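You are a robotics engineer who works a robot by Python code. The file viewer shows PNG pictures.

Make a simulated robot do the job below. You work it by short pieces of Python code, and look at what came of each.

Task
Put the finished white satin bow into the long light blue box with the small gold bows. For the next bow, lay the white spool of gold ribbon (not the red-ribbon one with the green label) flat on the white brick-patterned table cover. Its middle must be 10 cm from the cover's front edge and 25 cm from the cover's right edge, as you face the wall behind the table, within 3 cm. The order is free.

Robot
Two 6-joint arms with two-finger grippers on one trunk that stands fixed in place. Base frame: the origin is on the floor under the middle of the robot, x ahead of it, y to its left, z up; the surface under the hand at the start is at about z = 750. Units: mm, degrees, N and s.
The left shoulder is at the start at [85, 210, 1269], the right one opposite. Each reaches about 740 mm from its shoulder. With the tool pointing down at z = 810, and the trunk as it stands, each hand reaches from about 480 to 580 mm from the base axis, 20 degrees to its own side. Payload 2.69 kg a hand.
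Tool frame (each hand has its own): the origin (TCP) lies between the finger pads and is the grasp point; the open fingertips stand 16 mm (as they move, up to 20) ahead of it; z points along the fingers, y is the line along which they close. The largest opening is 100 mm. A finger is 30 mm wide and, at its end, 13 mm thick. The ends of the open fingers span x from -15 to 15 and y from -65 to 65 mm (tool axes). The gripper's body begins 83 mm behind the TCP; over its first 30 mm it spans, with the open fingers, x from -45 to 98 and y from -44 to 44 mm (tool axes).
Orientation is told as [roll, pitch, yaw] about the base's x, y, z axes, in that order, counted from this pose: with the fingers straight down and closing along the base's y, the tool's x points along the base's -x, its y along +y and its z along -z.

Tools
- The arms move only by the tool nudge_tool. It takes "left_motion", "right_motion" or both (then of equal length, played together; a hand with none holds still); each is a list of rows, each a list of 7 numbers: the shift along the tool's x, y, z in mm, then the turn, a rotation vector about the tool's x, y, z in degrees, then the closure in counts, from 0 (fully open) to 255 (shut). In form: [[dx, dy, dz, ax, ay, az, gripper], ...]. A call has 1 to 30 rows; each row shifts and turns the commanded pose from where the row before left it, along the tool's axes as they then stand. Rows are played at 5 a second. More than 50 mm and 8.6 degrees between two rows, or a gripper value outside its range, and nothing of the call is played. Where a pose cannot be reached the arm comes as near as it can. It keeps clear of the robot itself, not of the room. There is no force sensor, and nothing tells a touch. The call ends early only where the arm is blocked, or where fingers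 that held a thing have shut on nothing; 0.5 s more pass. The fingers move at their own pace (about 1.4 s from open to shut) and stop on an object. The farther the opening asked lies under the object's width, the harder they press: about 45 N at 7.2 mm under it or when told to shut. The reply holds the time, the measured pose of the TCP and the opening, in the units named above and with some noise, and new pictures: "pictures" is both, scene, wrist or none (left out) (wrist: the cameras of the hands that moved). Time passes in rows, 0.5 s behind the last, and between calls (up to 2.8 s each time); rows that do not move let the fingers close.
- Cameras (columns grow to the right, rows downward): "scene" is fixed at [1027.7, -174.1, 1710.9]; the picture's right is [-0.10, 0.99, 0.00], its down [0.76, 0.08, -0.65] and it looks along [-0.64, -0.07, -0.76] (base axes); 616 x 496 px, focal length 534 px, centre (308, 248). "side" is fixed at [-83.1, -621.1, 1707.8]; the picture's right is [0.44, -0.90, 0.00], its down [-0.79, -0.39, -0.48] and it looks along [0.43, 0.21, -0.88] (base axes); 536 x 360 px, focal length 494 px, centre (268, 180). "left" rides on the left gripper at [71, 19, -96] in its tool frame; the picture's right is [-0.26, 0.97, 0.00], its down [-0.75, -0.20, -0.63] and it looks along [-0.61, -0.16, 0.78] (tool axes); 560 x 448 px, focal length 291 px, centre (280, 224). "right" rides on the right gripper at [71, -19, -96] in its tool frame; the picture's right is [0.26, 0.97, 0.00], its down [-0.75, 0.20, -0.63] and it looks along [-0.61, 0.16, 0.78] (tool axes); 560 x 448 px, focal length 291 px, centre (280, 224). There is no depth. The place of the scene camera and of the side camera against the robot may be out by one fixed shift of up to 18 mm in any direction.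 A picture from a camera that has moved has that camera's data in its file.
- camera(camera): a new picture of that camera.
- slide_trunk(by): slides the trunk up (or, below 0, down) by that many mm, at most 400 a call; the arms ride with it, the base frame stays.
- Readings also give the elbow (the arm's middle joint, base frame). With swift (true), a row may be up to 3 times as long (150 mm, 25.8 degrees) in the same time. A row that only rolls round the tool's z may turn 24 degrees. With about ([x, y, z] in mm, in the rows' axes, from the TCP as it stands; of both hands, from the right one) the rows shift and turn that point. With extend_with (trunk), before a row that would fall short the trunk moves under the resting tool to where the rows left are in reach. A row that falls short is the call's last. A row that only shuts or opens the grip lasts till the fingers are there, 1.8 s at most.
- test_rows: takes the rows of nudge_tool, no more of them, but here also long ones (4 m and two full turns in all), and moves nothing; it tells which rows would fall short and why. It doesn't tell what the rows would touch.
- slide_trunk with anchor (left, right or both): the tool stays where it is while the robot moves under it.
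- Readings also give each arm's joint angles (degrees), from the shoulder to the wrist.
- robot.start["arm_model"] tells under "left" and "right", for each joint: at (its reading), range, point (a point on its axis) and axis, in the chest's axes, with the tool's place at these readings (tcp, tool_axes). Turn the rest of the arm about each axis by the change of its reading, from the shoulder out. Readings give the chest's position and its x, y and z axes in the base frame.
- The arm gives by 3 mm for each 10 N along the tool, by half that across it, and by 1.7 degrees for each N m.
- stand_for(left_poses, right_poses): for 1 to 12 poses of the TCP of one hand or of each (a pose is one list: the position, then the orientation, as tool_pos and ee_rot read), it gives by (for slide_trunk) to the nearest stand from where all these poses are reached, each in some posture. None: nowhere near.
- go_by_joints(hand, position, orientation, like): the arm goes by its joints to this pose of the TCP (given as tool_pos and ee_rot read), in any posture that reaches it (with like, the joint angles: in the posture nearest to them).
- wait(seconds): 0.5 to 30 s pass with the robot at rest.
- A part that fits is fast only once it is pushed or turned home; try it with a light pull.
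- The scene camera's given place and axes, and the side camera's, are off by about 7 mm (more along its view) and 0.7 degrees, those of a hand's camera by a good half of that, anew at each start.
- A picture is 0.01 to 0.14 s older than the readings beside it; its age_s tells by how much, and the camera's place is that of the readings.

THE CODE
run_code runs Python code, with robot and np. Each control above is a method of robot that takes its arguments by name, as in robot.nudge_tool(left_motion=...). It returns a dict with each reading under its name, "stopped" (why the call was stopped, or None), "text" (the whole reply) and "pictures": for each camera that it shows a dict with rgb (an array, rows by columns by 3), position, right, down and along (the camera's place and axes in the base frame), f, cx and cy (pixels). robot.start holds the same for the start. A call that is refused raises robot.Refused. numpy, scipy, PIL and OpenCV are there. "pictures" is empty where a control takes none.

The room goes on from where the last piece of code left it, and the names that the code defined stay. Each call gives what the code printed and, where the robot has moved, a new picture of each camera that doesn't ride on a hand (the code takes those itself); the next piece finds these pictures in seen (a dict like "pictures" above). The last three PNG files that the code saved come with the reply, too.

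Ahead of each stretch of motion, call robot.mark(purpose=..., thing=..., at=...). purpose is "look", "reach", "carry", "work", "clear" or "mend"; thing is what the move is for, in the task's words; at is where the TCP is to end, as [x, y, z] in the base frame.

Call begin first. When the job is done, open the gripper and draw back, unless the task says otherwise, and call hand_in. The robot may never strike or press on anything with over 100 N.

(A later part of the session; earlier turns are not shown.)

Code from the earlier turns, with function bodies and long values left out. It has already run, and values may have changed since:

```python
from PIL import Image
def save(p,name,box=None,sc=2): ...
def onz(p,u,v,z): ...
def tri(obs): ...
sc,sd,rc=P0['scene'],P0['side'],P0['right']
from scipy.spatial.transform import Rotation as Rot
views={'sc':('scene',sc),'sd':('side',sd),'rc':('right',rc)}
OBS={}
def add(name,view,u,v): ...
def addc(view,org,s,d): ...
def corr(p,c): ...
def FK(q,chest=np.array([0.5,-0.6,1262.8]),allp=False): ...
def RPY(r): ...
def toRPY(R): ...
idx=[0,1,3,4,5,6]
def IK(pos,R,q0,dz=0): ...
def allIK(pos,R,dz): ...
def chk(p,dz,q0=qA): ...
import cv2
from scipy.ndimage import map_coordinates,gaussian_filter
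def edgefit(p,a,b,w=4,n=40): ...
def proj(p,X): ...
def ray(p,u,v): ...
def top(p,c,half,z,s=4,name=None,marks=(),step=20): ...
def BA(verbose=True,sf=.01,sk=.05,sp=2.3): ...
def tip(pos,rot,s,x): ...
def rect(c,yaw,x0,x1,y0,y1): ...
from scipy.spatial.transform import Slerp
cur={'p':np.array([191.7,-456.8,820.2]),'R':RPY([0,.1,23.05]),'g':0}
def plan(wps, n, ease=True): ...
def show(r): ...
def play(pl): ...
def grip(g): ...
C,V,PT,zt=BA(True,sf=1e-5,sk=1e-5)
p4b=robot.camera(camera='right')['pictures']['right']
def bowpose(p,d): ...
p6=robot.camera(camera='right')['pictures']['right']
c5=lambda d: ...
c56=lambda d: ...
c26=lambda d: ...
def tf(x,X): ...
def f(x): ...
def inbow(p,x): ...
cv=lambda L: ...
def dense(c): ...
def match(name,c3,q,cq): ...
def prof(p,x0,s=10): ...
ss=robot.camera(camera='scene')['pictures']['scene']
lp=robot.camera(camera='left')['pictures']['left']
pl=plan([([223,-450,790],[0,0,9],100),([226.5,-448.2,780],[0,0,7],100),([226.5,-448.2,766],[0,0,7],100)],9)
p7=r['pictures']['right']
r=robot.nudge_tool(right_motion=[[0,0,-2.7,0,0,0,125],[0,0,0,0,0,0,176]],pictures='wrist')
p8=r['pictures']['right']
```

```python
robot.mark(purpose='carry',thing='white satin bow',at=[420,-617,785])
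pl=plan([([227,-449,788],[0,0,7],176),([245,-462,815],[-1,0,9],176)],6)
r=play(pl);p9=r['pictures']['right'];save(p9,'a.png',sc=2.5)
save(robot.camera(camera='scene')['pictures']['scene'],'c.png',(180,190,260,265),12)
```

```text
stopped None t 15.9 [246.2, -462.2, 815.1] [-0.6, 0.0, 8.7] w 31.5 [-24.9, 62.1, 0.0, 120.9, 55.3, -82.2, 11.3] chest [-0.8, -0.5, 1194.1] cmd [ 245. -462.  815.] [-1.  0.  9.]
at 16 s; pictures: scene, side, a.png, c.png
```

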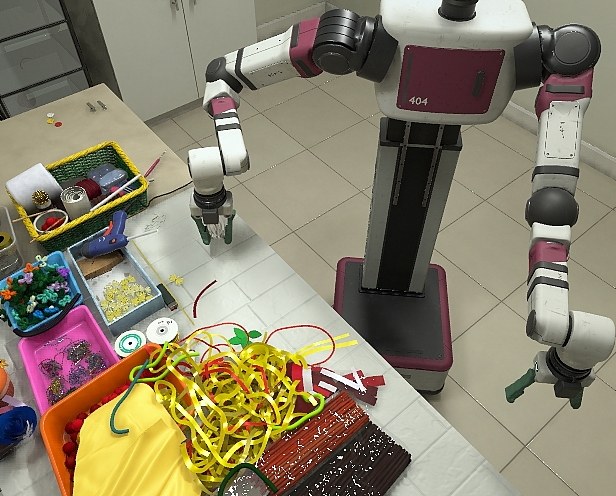

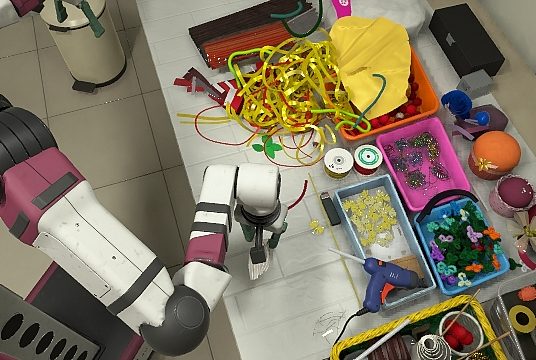

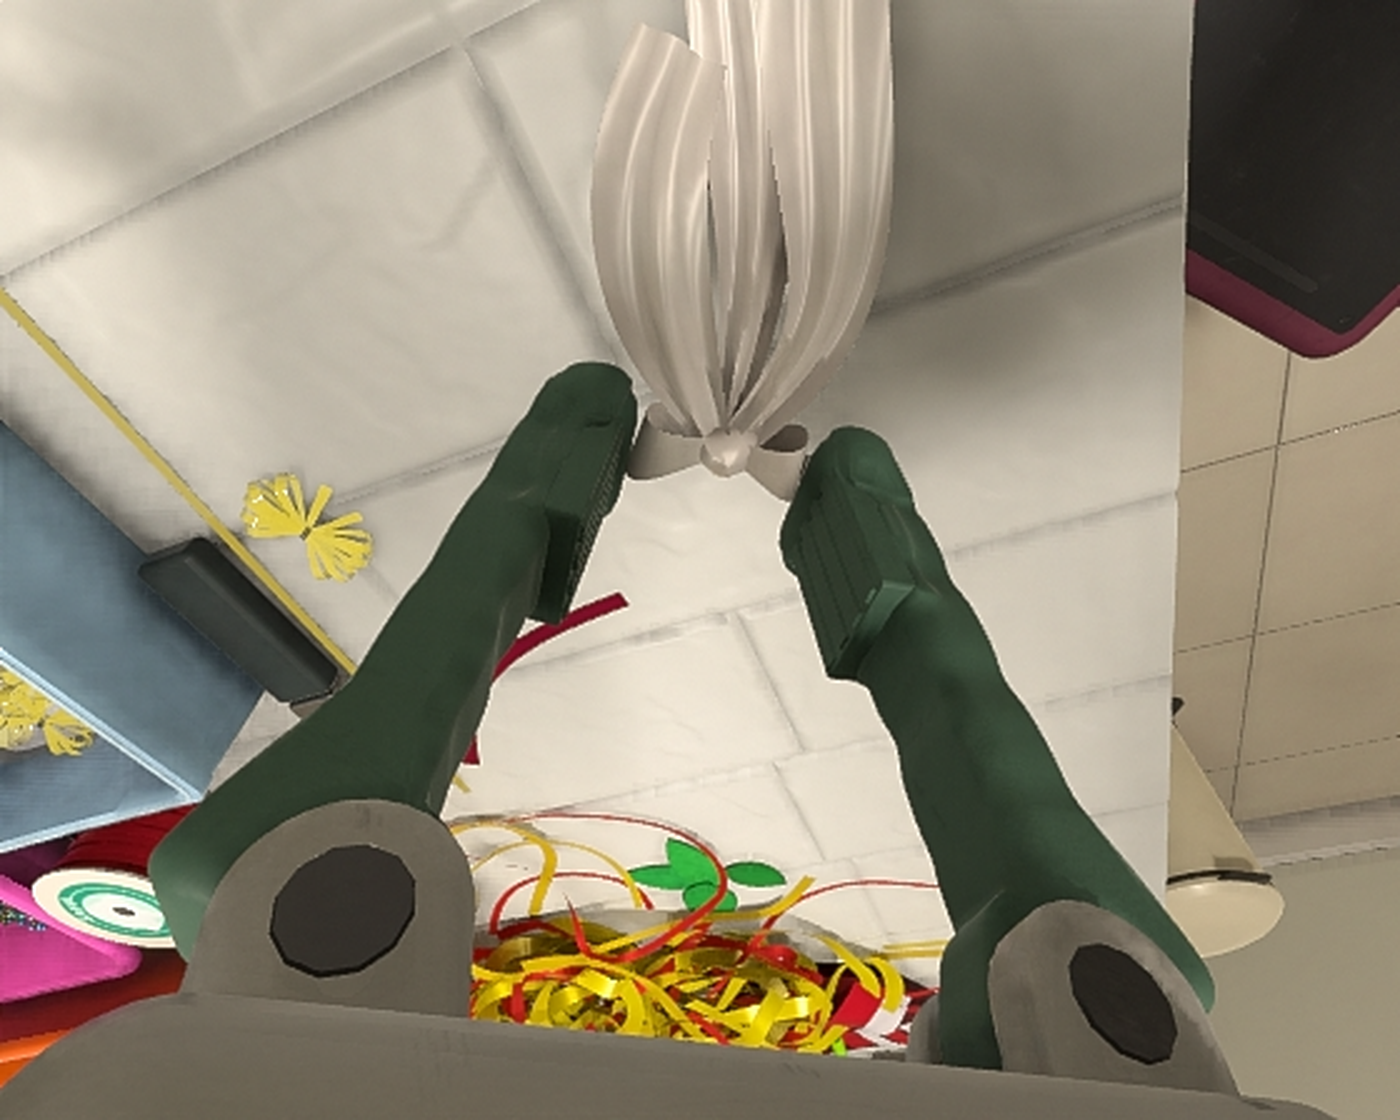

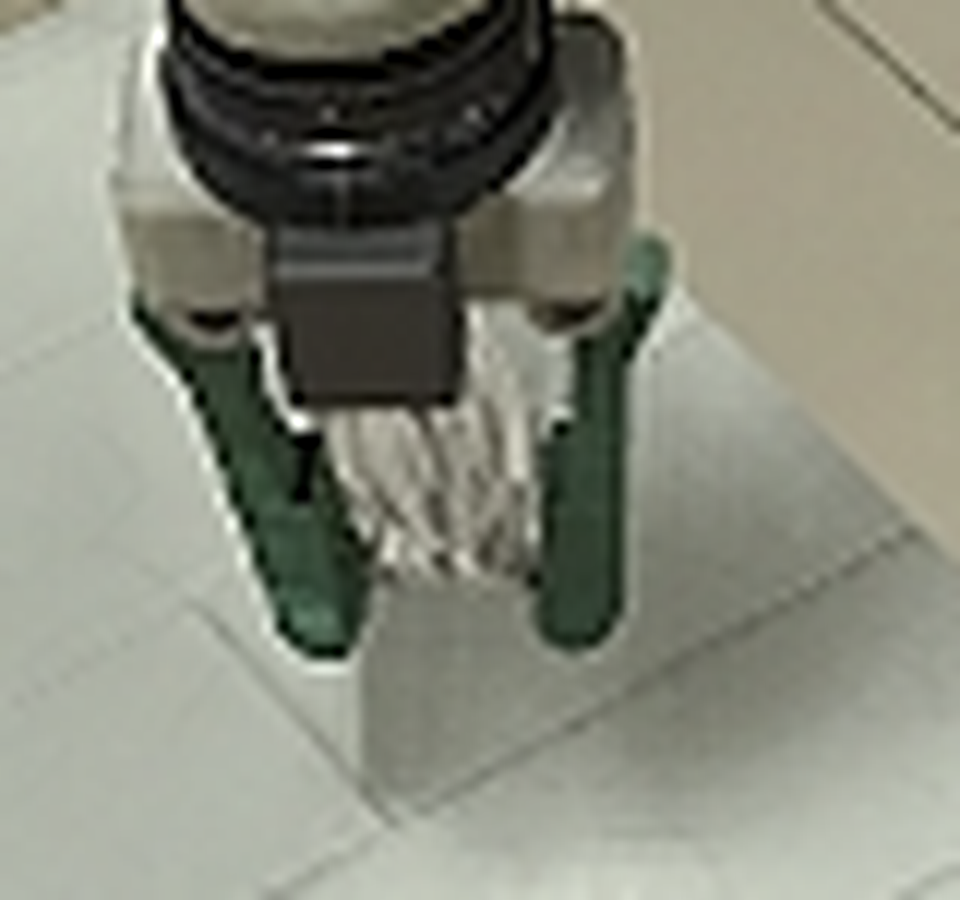

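```python
def yel(im): im=im.astype(float);return gaussian_filter((im[...,0]+im[...,1])/2-im[...,2],2)
for z in range(748,776,3):
    A=[yel(top(V[v],(405,-630),38,z,2,step=1000)).ravel() for v in ('sc','sd')]
    print(z,round(np.corrcoef(A)[0,1],2),end=' | ')
print()
Rbox=Rot.from_rotvec(-10*np.array([np.cos(np.radians(42)),np.sin(np.radians(42)),0]),degrees=True).as_matrix()@RPY([0,0,30])
print(Rbox[:,2]*100,toRPY(Rbox))
Rmid=Slerp([0,1],Rot.from_matrix([cur['R'],Rbox]))(.45).as_matrix()
pl=plan([([385,-520,862],Rmid,176),([417,-613,846],Rbox,176),([420,-619,797],Rbox,176)],17)
q=np.array(r['right_joint angles'])
stick=np.array([PT['stick']+[0,0,3]+(np.array([275,-660,822])-PT['stick'])*t for t in np.linspace(0,1,10)])
bowpts=np.array([[x,y,17] for x,y in ((87,-5),(80,-20),(63,-33),(35,-33),(35,17),(60,12))])
for P,R in zip(pl[1],pl[2]):
    q,e=IK(P,R,q,-70);B=bowpts@R.T+P
    print(P,q[idx].round(0),round(e,1),'stick',np.linalg.norm(B[:,None]-stick,axis=2).min().round(0))
print(robot.test_rows(right_motion=pl[0])['text'])
outline=np.array([[x,y,17] for x,y in ((87,-5),(80,-20),(63,-33),(35,-33),(15,-30),(-15,-30),(-15,30),(15,30),(35,17),(60,12))])@Rbox.T+[420,-619,790]
top(V['sd'],(400,-640),130,757,3,'b.png',[outline]);top(V['sc'],(400,-640),130,757,3,'c.png',[outline])
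save(robot.camera(camera='right')['pictures']['right'],'a.png',sc=1.5)
```

```text
748 -0.11 | 751 -0.07 | 754 0.02 | 757 0.14 | 760 0.27 | 763 0.39 | 766 0.47 | 769 0.51 | 772 0.48 | 775 0.39 | 
[ 11.6 -12.9 -98.5] [-9.8 -2.1 30.2]
[ 251.2 -462.2  817.9] [-24.  62. 121.  55. -84.  11.] 0.0 stick 107.0
[ 267.2 -463.4  825.1] [-20.  61. 120.  56. -86.  10.] 0.0 stick 97.0
[ 291.  -467.4  835.2] [-15.  61. 117.  56. -90.   8.] 0.0 stick 85.0
[ 312.8 -473.6  843.8] [ -9.  60. 114.  56. -93.   5.] 0.0 stick 71.0
[ 332.7 -481.7  850.7] [ -5.  59. 110.  56. -95.   2.] 0.0 stick 61.0
[ 350.4 -491.1  856. ] [ -0.  57. 106.  55. -97.  -2.] 0.0 stick 57.0
[ 365.7 -501.6  859.7] [  4.  56. 101.  54. -98.  -7.] 0.0 stick 52.0
[ 378.4 -512.8  861.7] [  7.  56.  96.  52. -98. -11.] 0.0 stick 51.0
[ 388.6 -525.2  861.9] [ 10.  55.  91.  51. -97. -16.] 0.0 stick 50.0
[ 397.6 -545.8  860.5] [ 13.  55.  84.  49. -95. -23.] 0.0 stick 51.0
[ 405.6 -571.2  857.7] [ 16.  55.  75.  48. -92. -32.] 0.0 stick 59.0
[ 412.  -595.   853.5] [ 20.  54.  66.  46. -88. -41.] 0.0 stick 65.0
[ 416.2 -610.7  848.1] [ 23.  54.  58.  45. -84. -48.] 0.0 stick 70.0
[ 418.3 -615.6  837.9] [ 25.  53.  53.  43. -81. -51.] 0.0 stick 73.0
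[ 419.6 -618.3  816.3] [ 29.  50.  43.  41. -76. -56.] 0.0 stick 79.0
[ 420.  -619.   801.3] [ 32.  49.  35.  40. -72. -59.] 0.0 stick 86.0
[ 420. -619.  797.] [ 34.  48.  31.  39. -70. -61.] 0.0 stick 88.0
every row is in reach
at 16 s; pictures: scene, side, b.png, c.png, a.png
```

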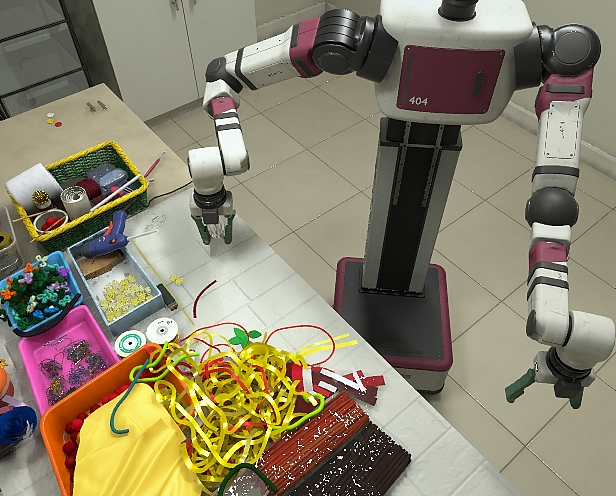

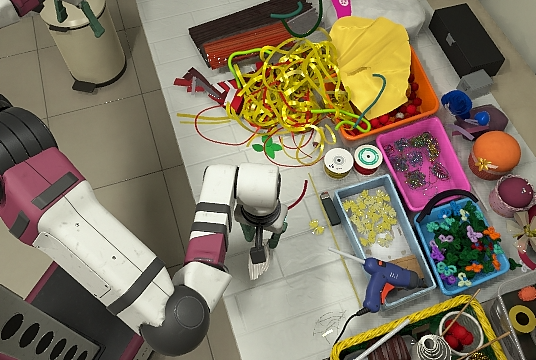

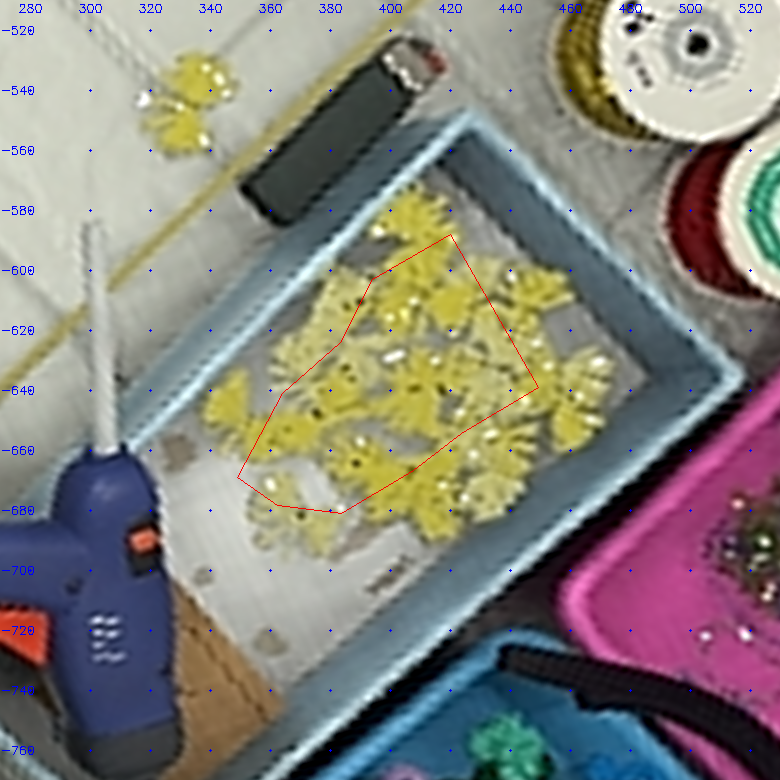

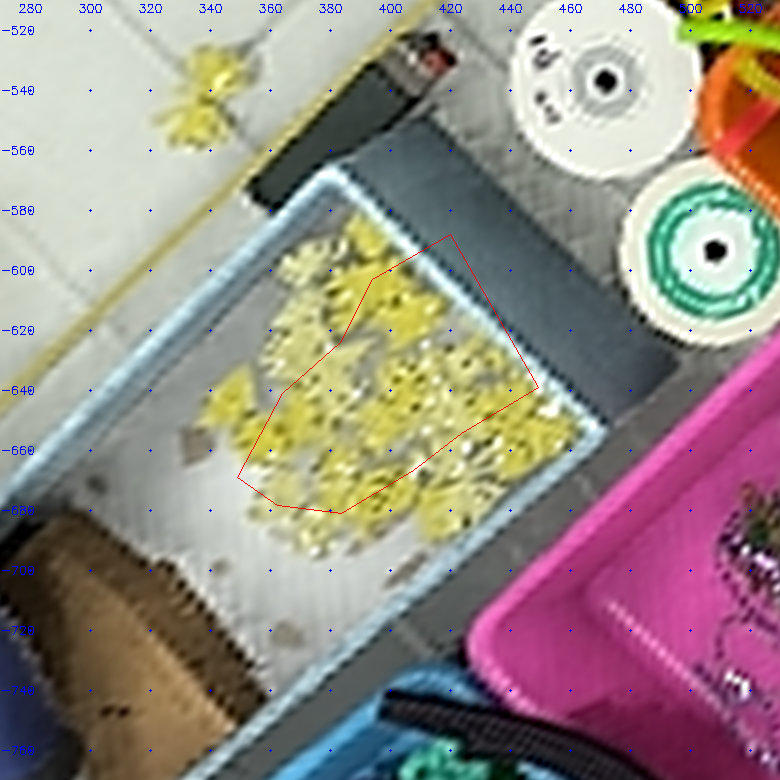

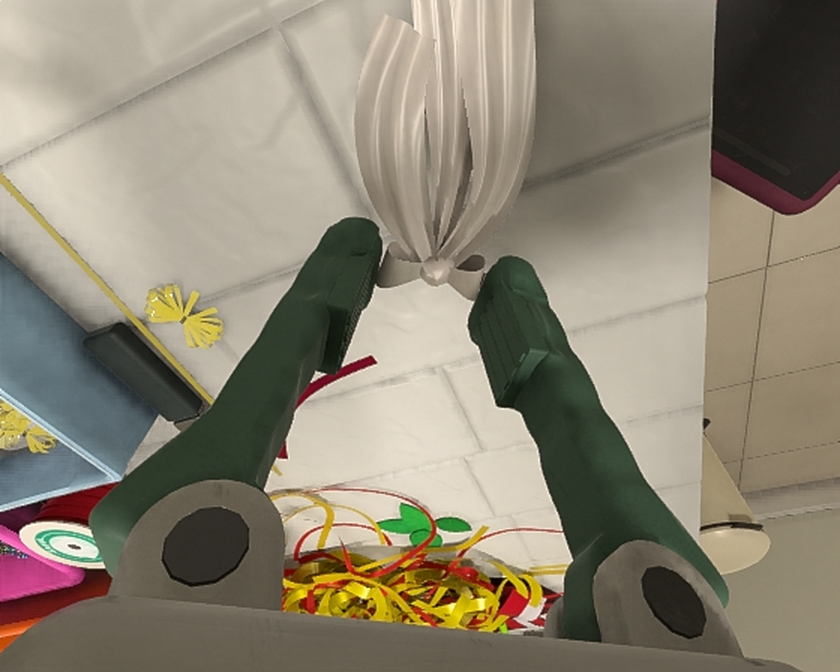

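```python
pl=plan([([380,-522,860],Rmid,176),([413,-613,846],Rbox,176),([416,-621,799],Rbox,176)],17)
r=play(pl);p10=r['pictures']['right'];save(p10,'a.png',sc=2.5)
save(robot.camera(camera='scene')['pictures']['scene'],'c.png',(60,220,190,345),8)
```

```text
stopped None t 19.7 [416.5, -622.5, 799.4] [-9.8, -2.1, 30.1] w 31.5 [32.0, 48.8, 0.0, 34.1, 40.1, -71.4, -59.9] chest [-1.1, -0.2, 1194.1] cmd [ 416. -621.  799.] [-9.8 -2.1 30.2]
at 20 s; pictures: scene, side, a.png, c.png
```

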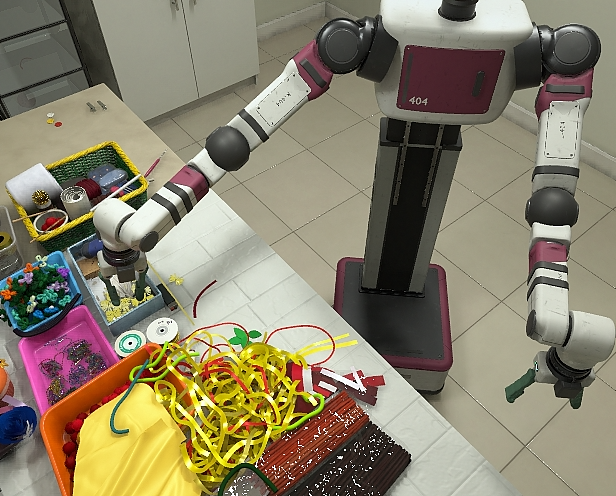

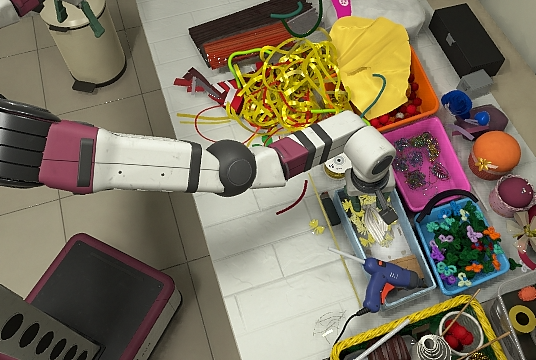

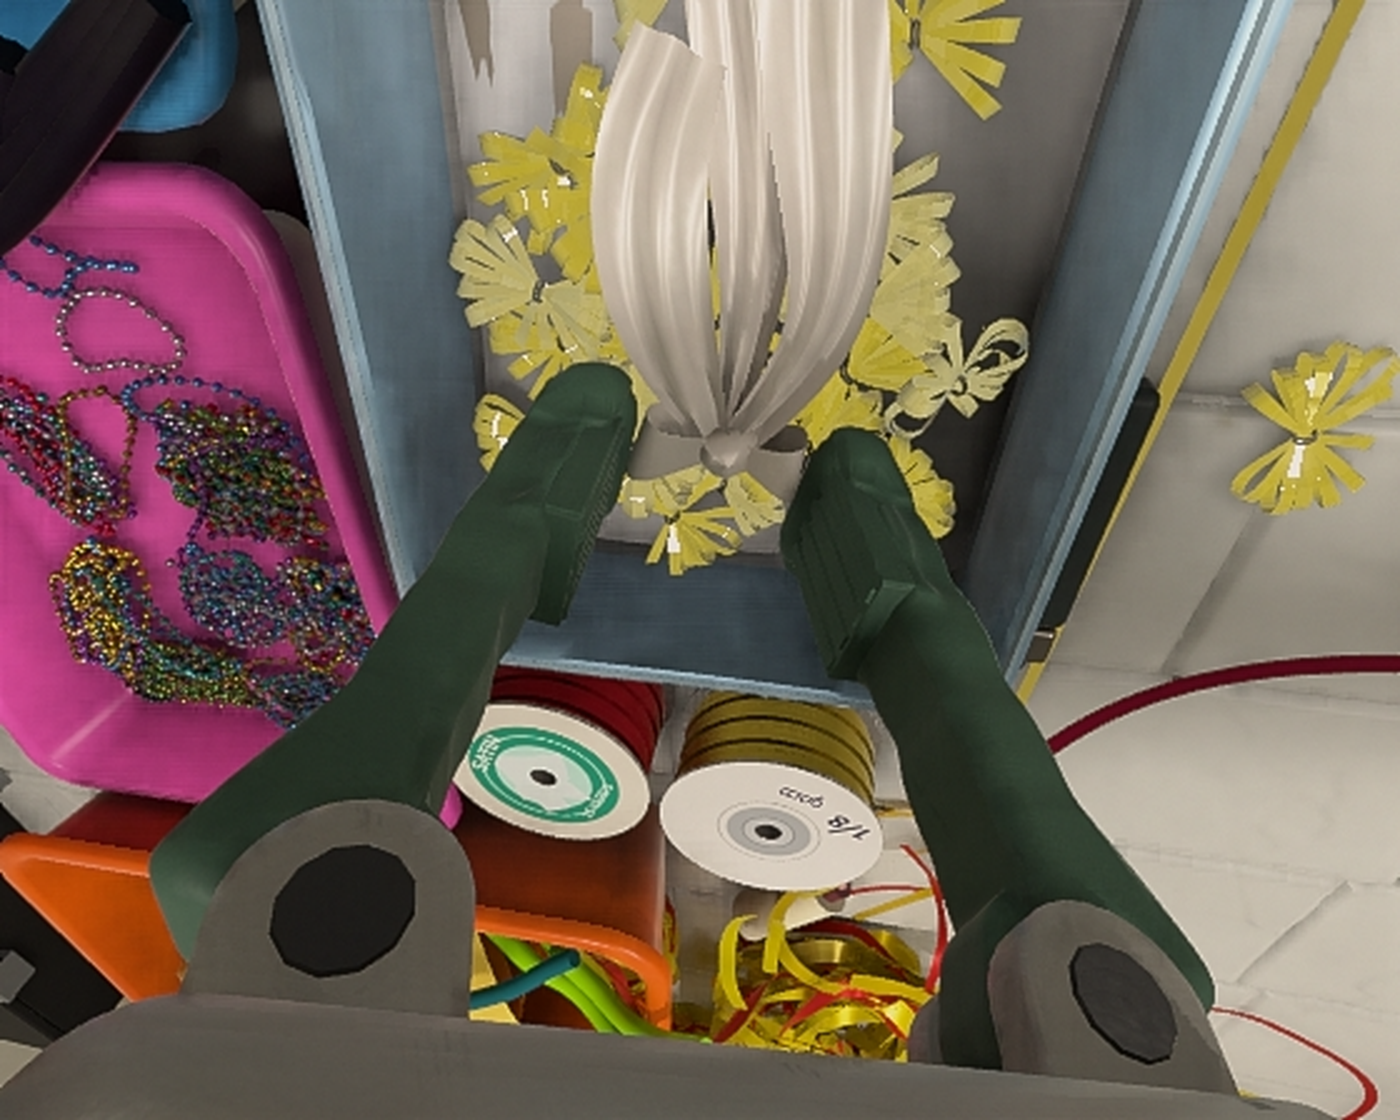

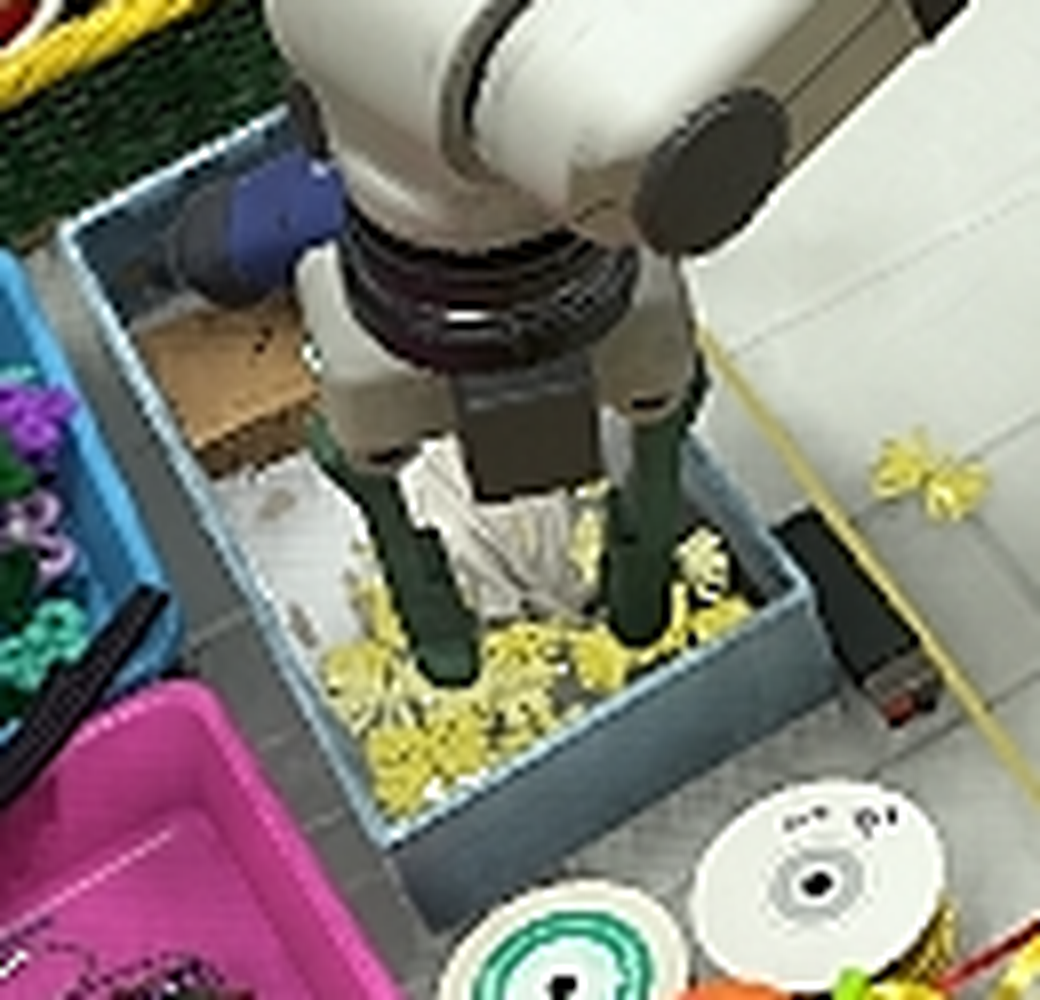

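```python
views['p10']=('right',p10)
addc('p10',(0,0),2.5,{'gold':(768,831),'red':(544,777),'sbow':(1302,441)})
views['p9']=('right',p9)
addc('p9',(0,0),2.5,{'red':(125,911),'sbow':(306,533),'pipe1':(625,598),'bFL':(200,800),'T_j3':(736,613),'T_j1':(461,42),'T_strip':(466,790)})
C,V,PT,zt=BA(False,sf=1e-5,sk=1e-5)
for k in ('gold','red','bFL','bBL','pipe1','sbow'): print(k,PT[k],{v:(proj(V[v],PT[k])-uv).round(1).tolist() for v,uv in OBS[k].items()})
g=PT['gold']
M=[rect(g,-30,-15,15,39,52),rect(g,-30,-15,15,-39,-52)]
rowsim=[np.hstack([top(V[v],(500,-520),75,z,3,marks=M) for v in ('sd','sc','p10')]) for z in (765,785,805)]
Image.fromarray(np.vstack(rowsim)).save('a.png')
save(p10,'b.png',(170,260,420,440),6)
save(sd,'c.png',(290,110,390,190),12)
```

```text
{'scene': array([-1.9,  9.7, -7.5,  0.6,  0.2,  0.1]), 'side': array([12.9, -2.6,  4.4,  0.1,  0. , -0.2]), 'right': array([-1.2,  2.7, -1.1,  0. ,  0.1, -0.2]), 'lens': array([-0.,  0., -0., -0.,  0.,  0.])} {'rc': array([-0.2, -0. , -0.1,  0. , -0. , -0.1]), 'p1': array([ 0.2, -0.2, -0.7, -0. ,  0. ,  0. ]), 'p2': array([-0.1,  0.7,  0.3,  0. , -0. ,  0. ]), 'p3': array([-0. , -0.1,  0.5, -0. , -0. ,  0. ]), 'p10': array([ 0.1,  0.1, -0.7, -0. ,  0. , -0. ]), 'p9': array([-0.1, -0.3,  0.7,  0. ,  0. ,  0. ])} zt 747.5 +- 1.3 cost 57.32625164714055
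gold [ 487.9 -526.5  781.7] {'sc': [0.3, 0.3], 'sd': [-0.1, 0.1], 'rc': [0.0, 0.1], 'p1': [-0.3, -0.2], 'p2': [-0.0, -0.5], 'p10': [0.0, 0.5]}
red [ 524.6 -580.7  783.6] {'sc': [0.3, 0.2], 'sd': [-0.0, 0.2], 'rc': [-0.0, -0.1], 'p1': [0.2, 0.1], 'p10': [-0.1, 0.1], 'p9': [-0.2, -0.2]}
bFL [ 406.9 -548.8  796.1] {'sc': [0.2, 0.1], 'sd': [-0.7, -0.9], 'rc': [-0.3, -0.0], 'p1': [-0.2, 0.2], 'p9': [0.0, -0.4]}
bBL [ 493.8 -635.3  793.8] {'sc': [-0.1, -0.1], 'sd': [-0.0, 0.4], 'rc': [0.1, 0.3]}
pipe1 [ 326.5 -454.2  748.1] {'sc': [0.0, 0.1], 'rc': [0.1, 0.1], 'sd': [-0.9, 0.3], 'p1': [0.0, -0.0], 'p2': [-0.4, 0.3], 'p9': [0.0, -0.2]}
sbow [ 336.9 -544.1  752.4] {'sc': [-0.2, -0.1], 'sd': [0.4, -0.7], 'rc': [-0.2, 0.9], 'p1': [0.2, 0.1], 'p2': [-0.1, 0.1], 'p10': [0.1, -0.4], 'p9': [0.2, -0.0]}
at 20 s; pictures: a.png, b.png, c.png
```

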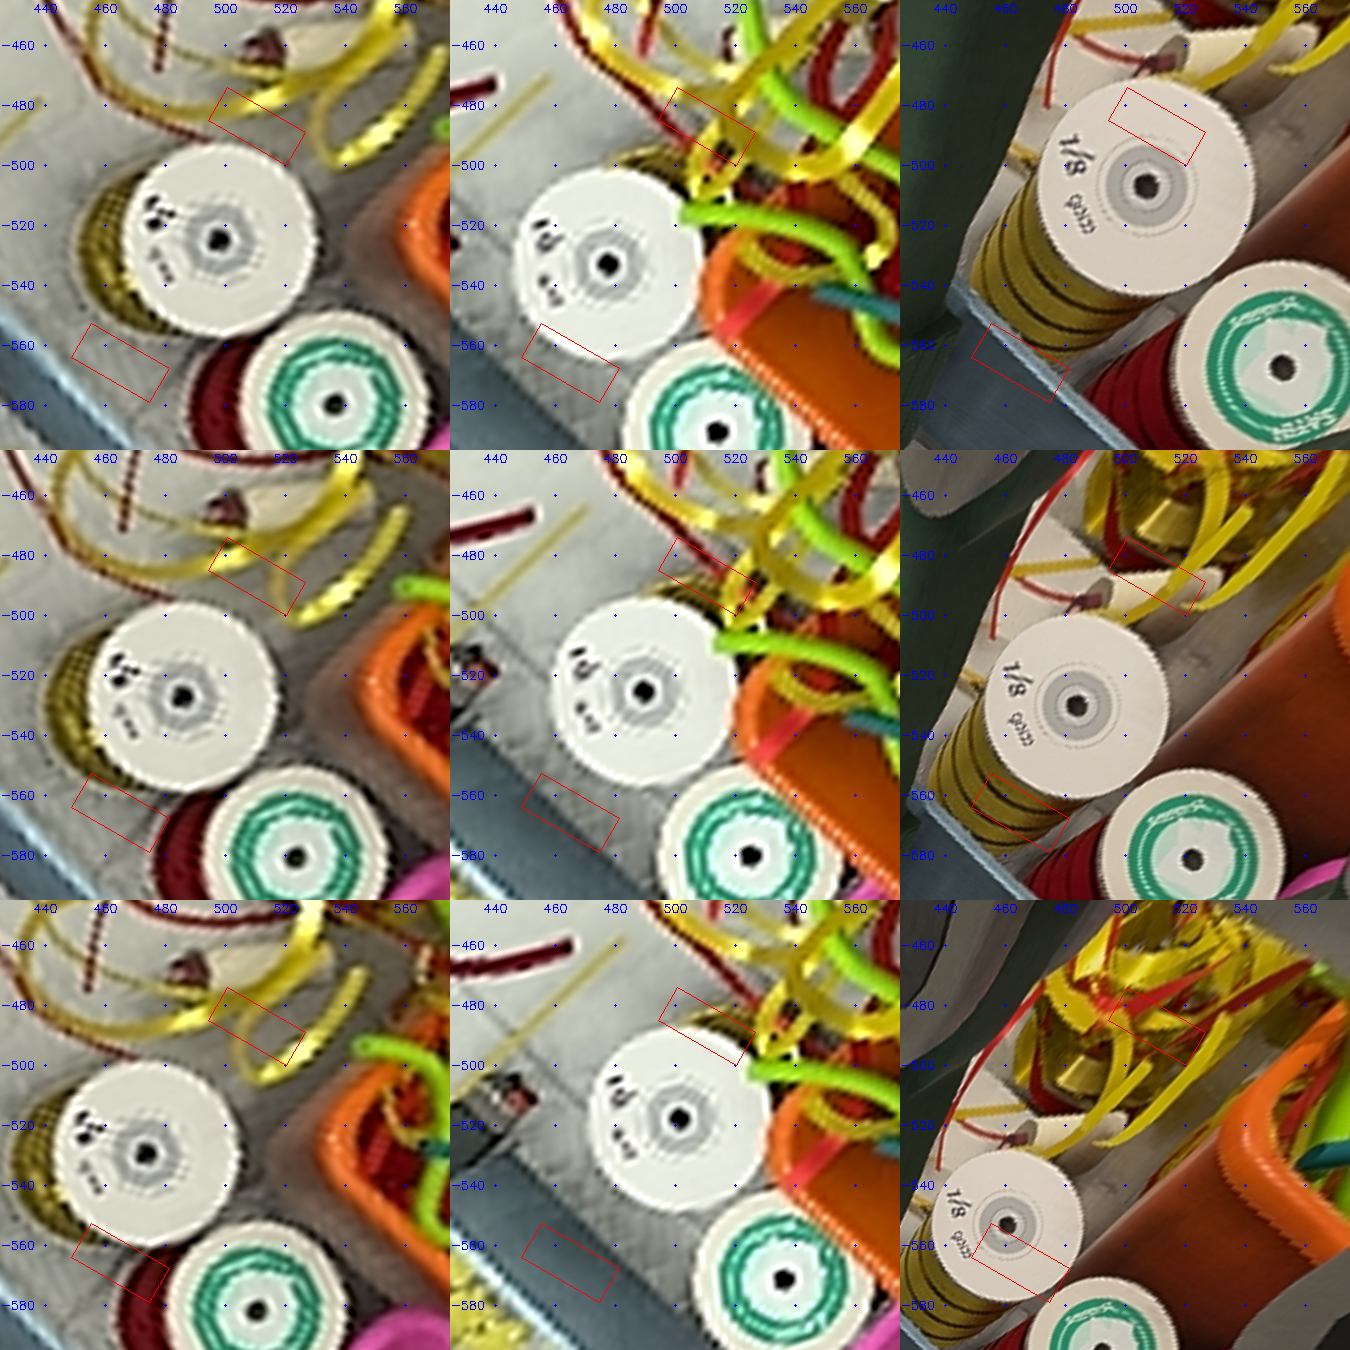

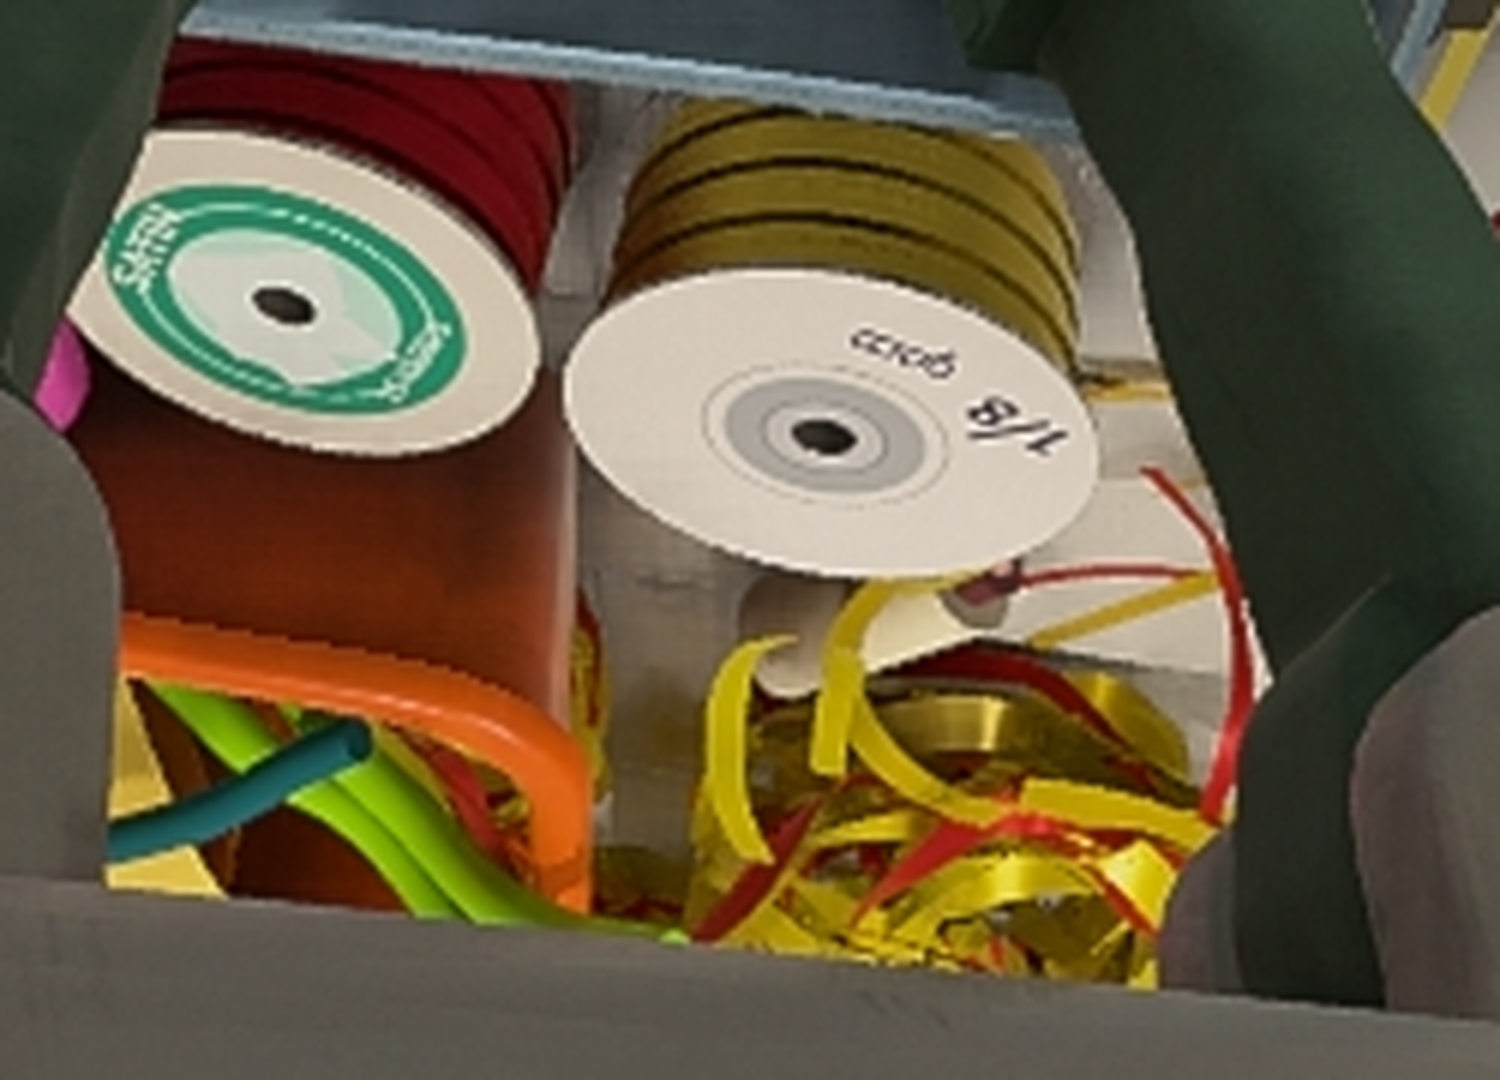

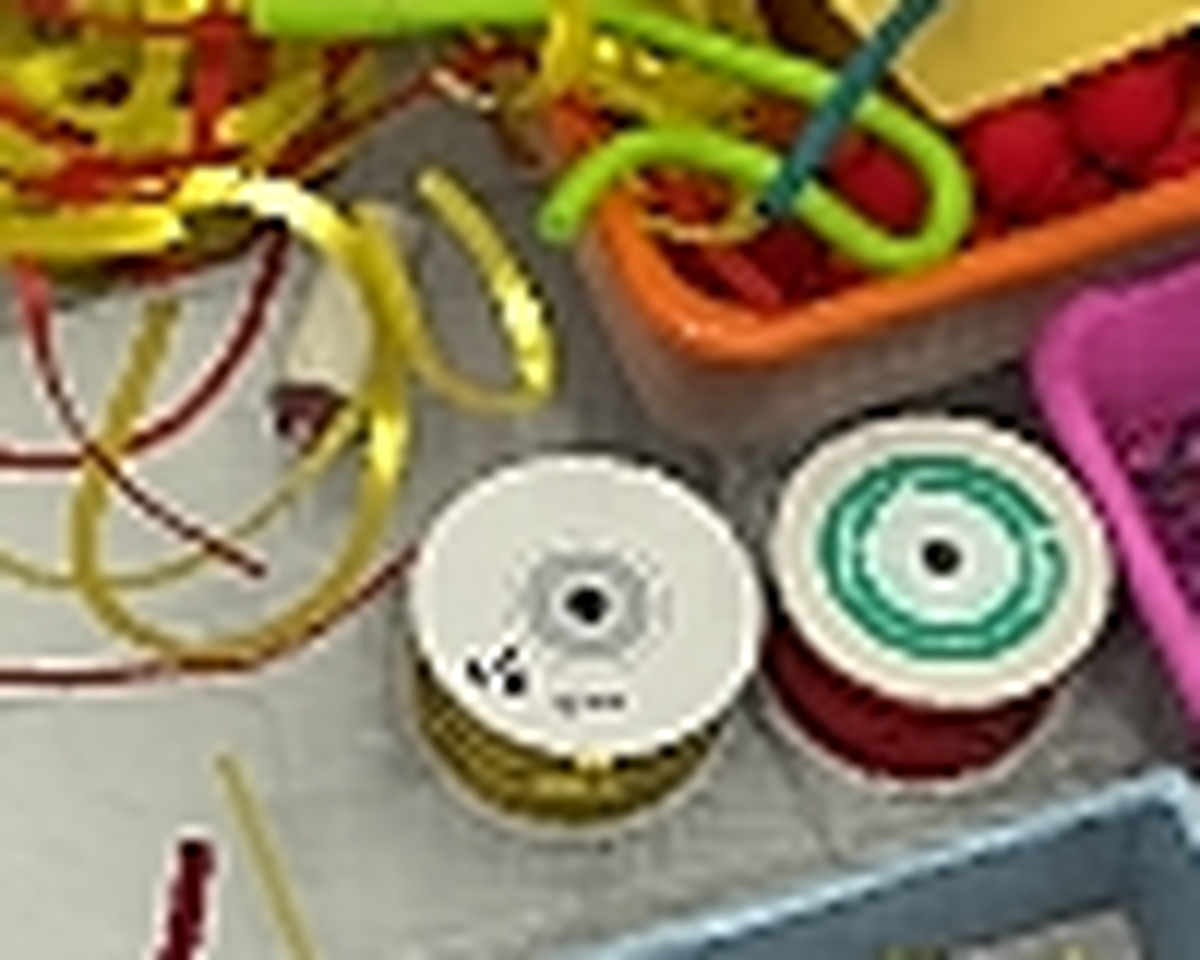

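```python
robot.mark(purpose='clear',thing='white satin bow',at=[414,-614,840])
r=grip(125);save(r['pictures']['right'],'b.png',sc=1.5)
robot.mark(purpose='reach',thing='white spool of gold ribbon',at=[488,-526,780])
Rsp=RPY([0,-9,-28]);gp=np.array([487.9,-526.5,781.]);hov=gp-Rsp[:,2]*75
pl=plan([([414,-614,840],Rbox,125),([445,-570,858],Slerp([0,1],Rot.from_matrix([Rbox,Rsp]))(.5).as_matrix(),85),(hov,Rsp,62)],13)
print(robot.test_rows(right_motion=pl[0])['text'])
r=play(pl);p11=r['pictures']['right'];save(p11,'a.png',sc=2.5)
save(robot.camera(camera='side')['pictures']['side'],'c.png',(300,120,460,320),5)
```

```text
stopped None t 21.4 [416.5, -621.4, 800.4] [-9.8, -2.0, 30.1] w 51.2 [32.2, 48.7, 0.0, 33.8, 40.0, -71.2, -59.9] chest [-0.8, -0.3, 1194.1] cmd [ 416. -621.  799.] [-9.8 -2.1 30.2]
every row is in reach
stopped None t 24.6 [478.4, -521.8, 856.1] [-0.3, -8.9, -27.9] w 76.0 [29.3, 44.3, 0.0, 66.1, 37.5, -92.0, 19.5] chest [-0.7, -0.3, 1194.1] cmd [ 477.5 -521.   855.1] [  0.  -9. -28.]
at 25 s; pictures: scene, side, b.png, a.png, c.png
```

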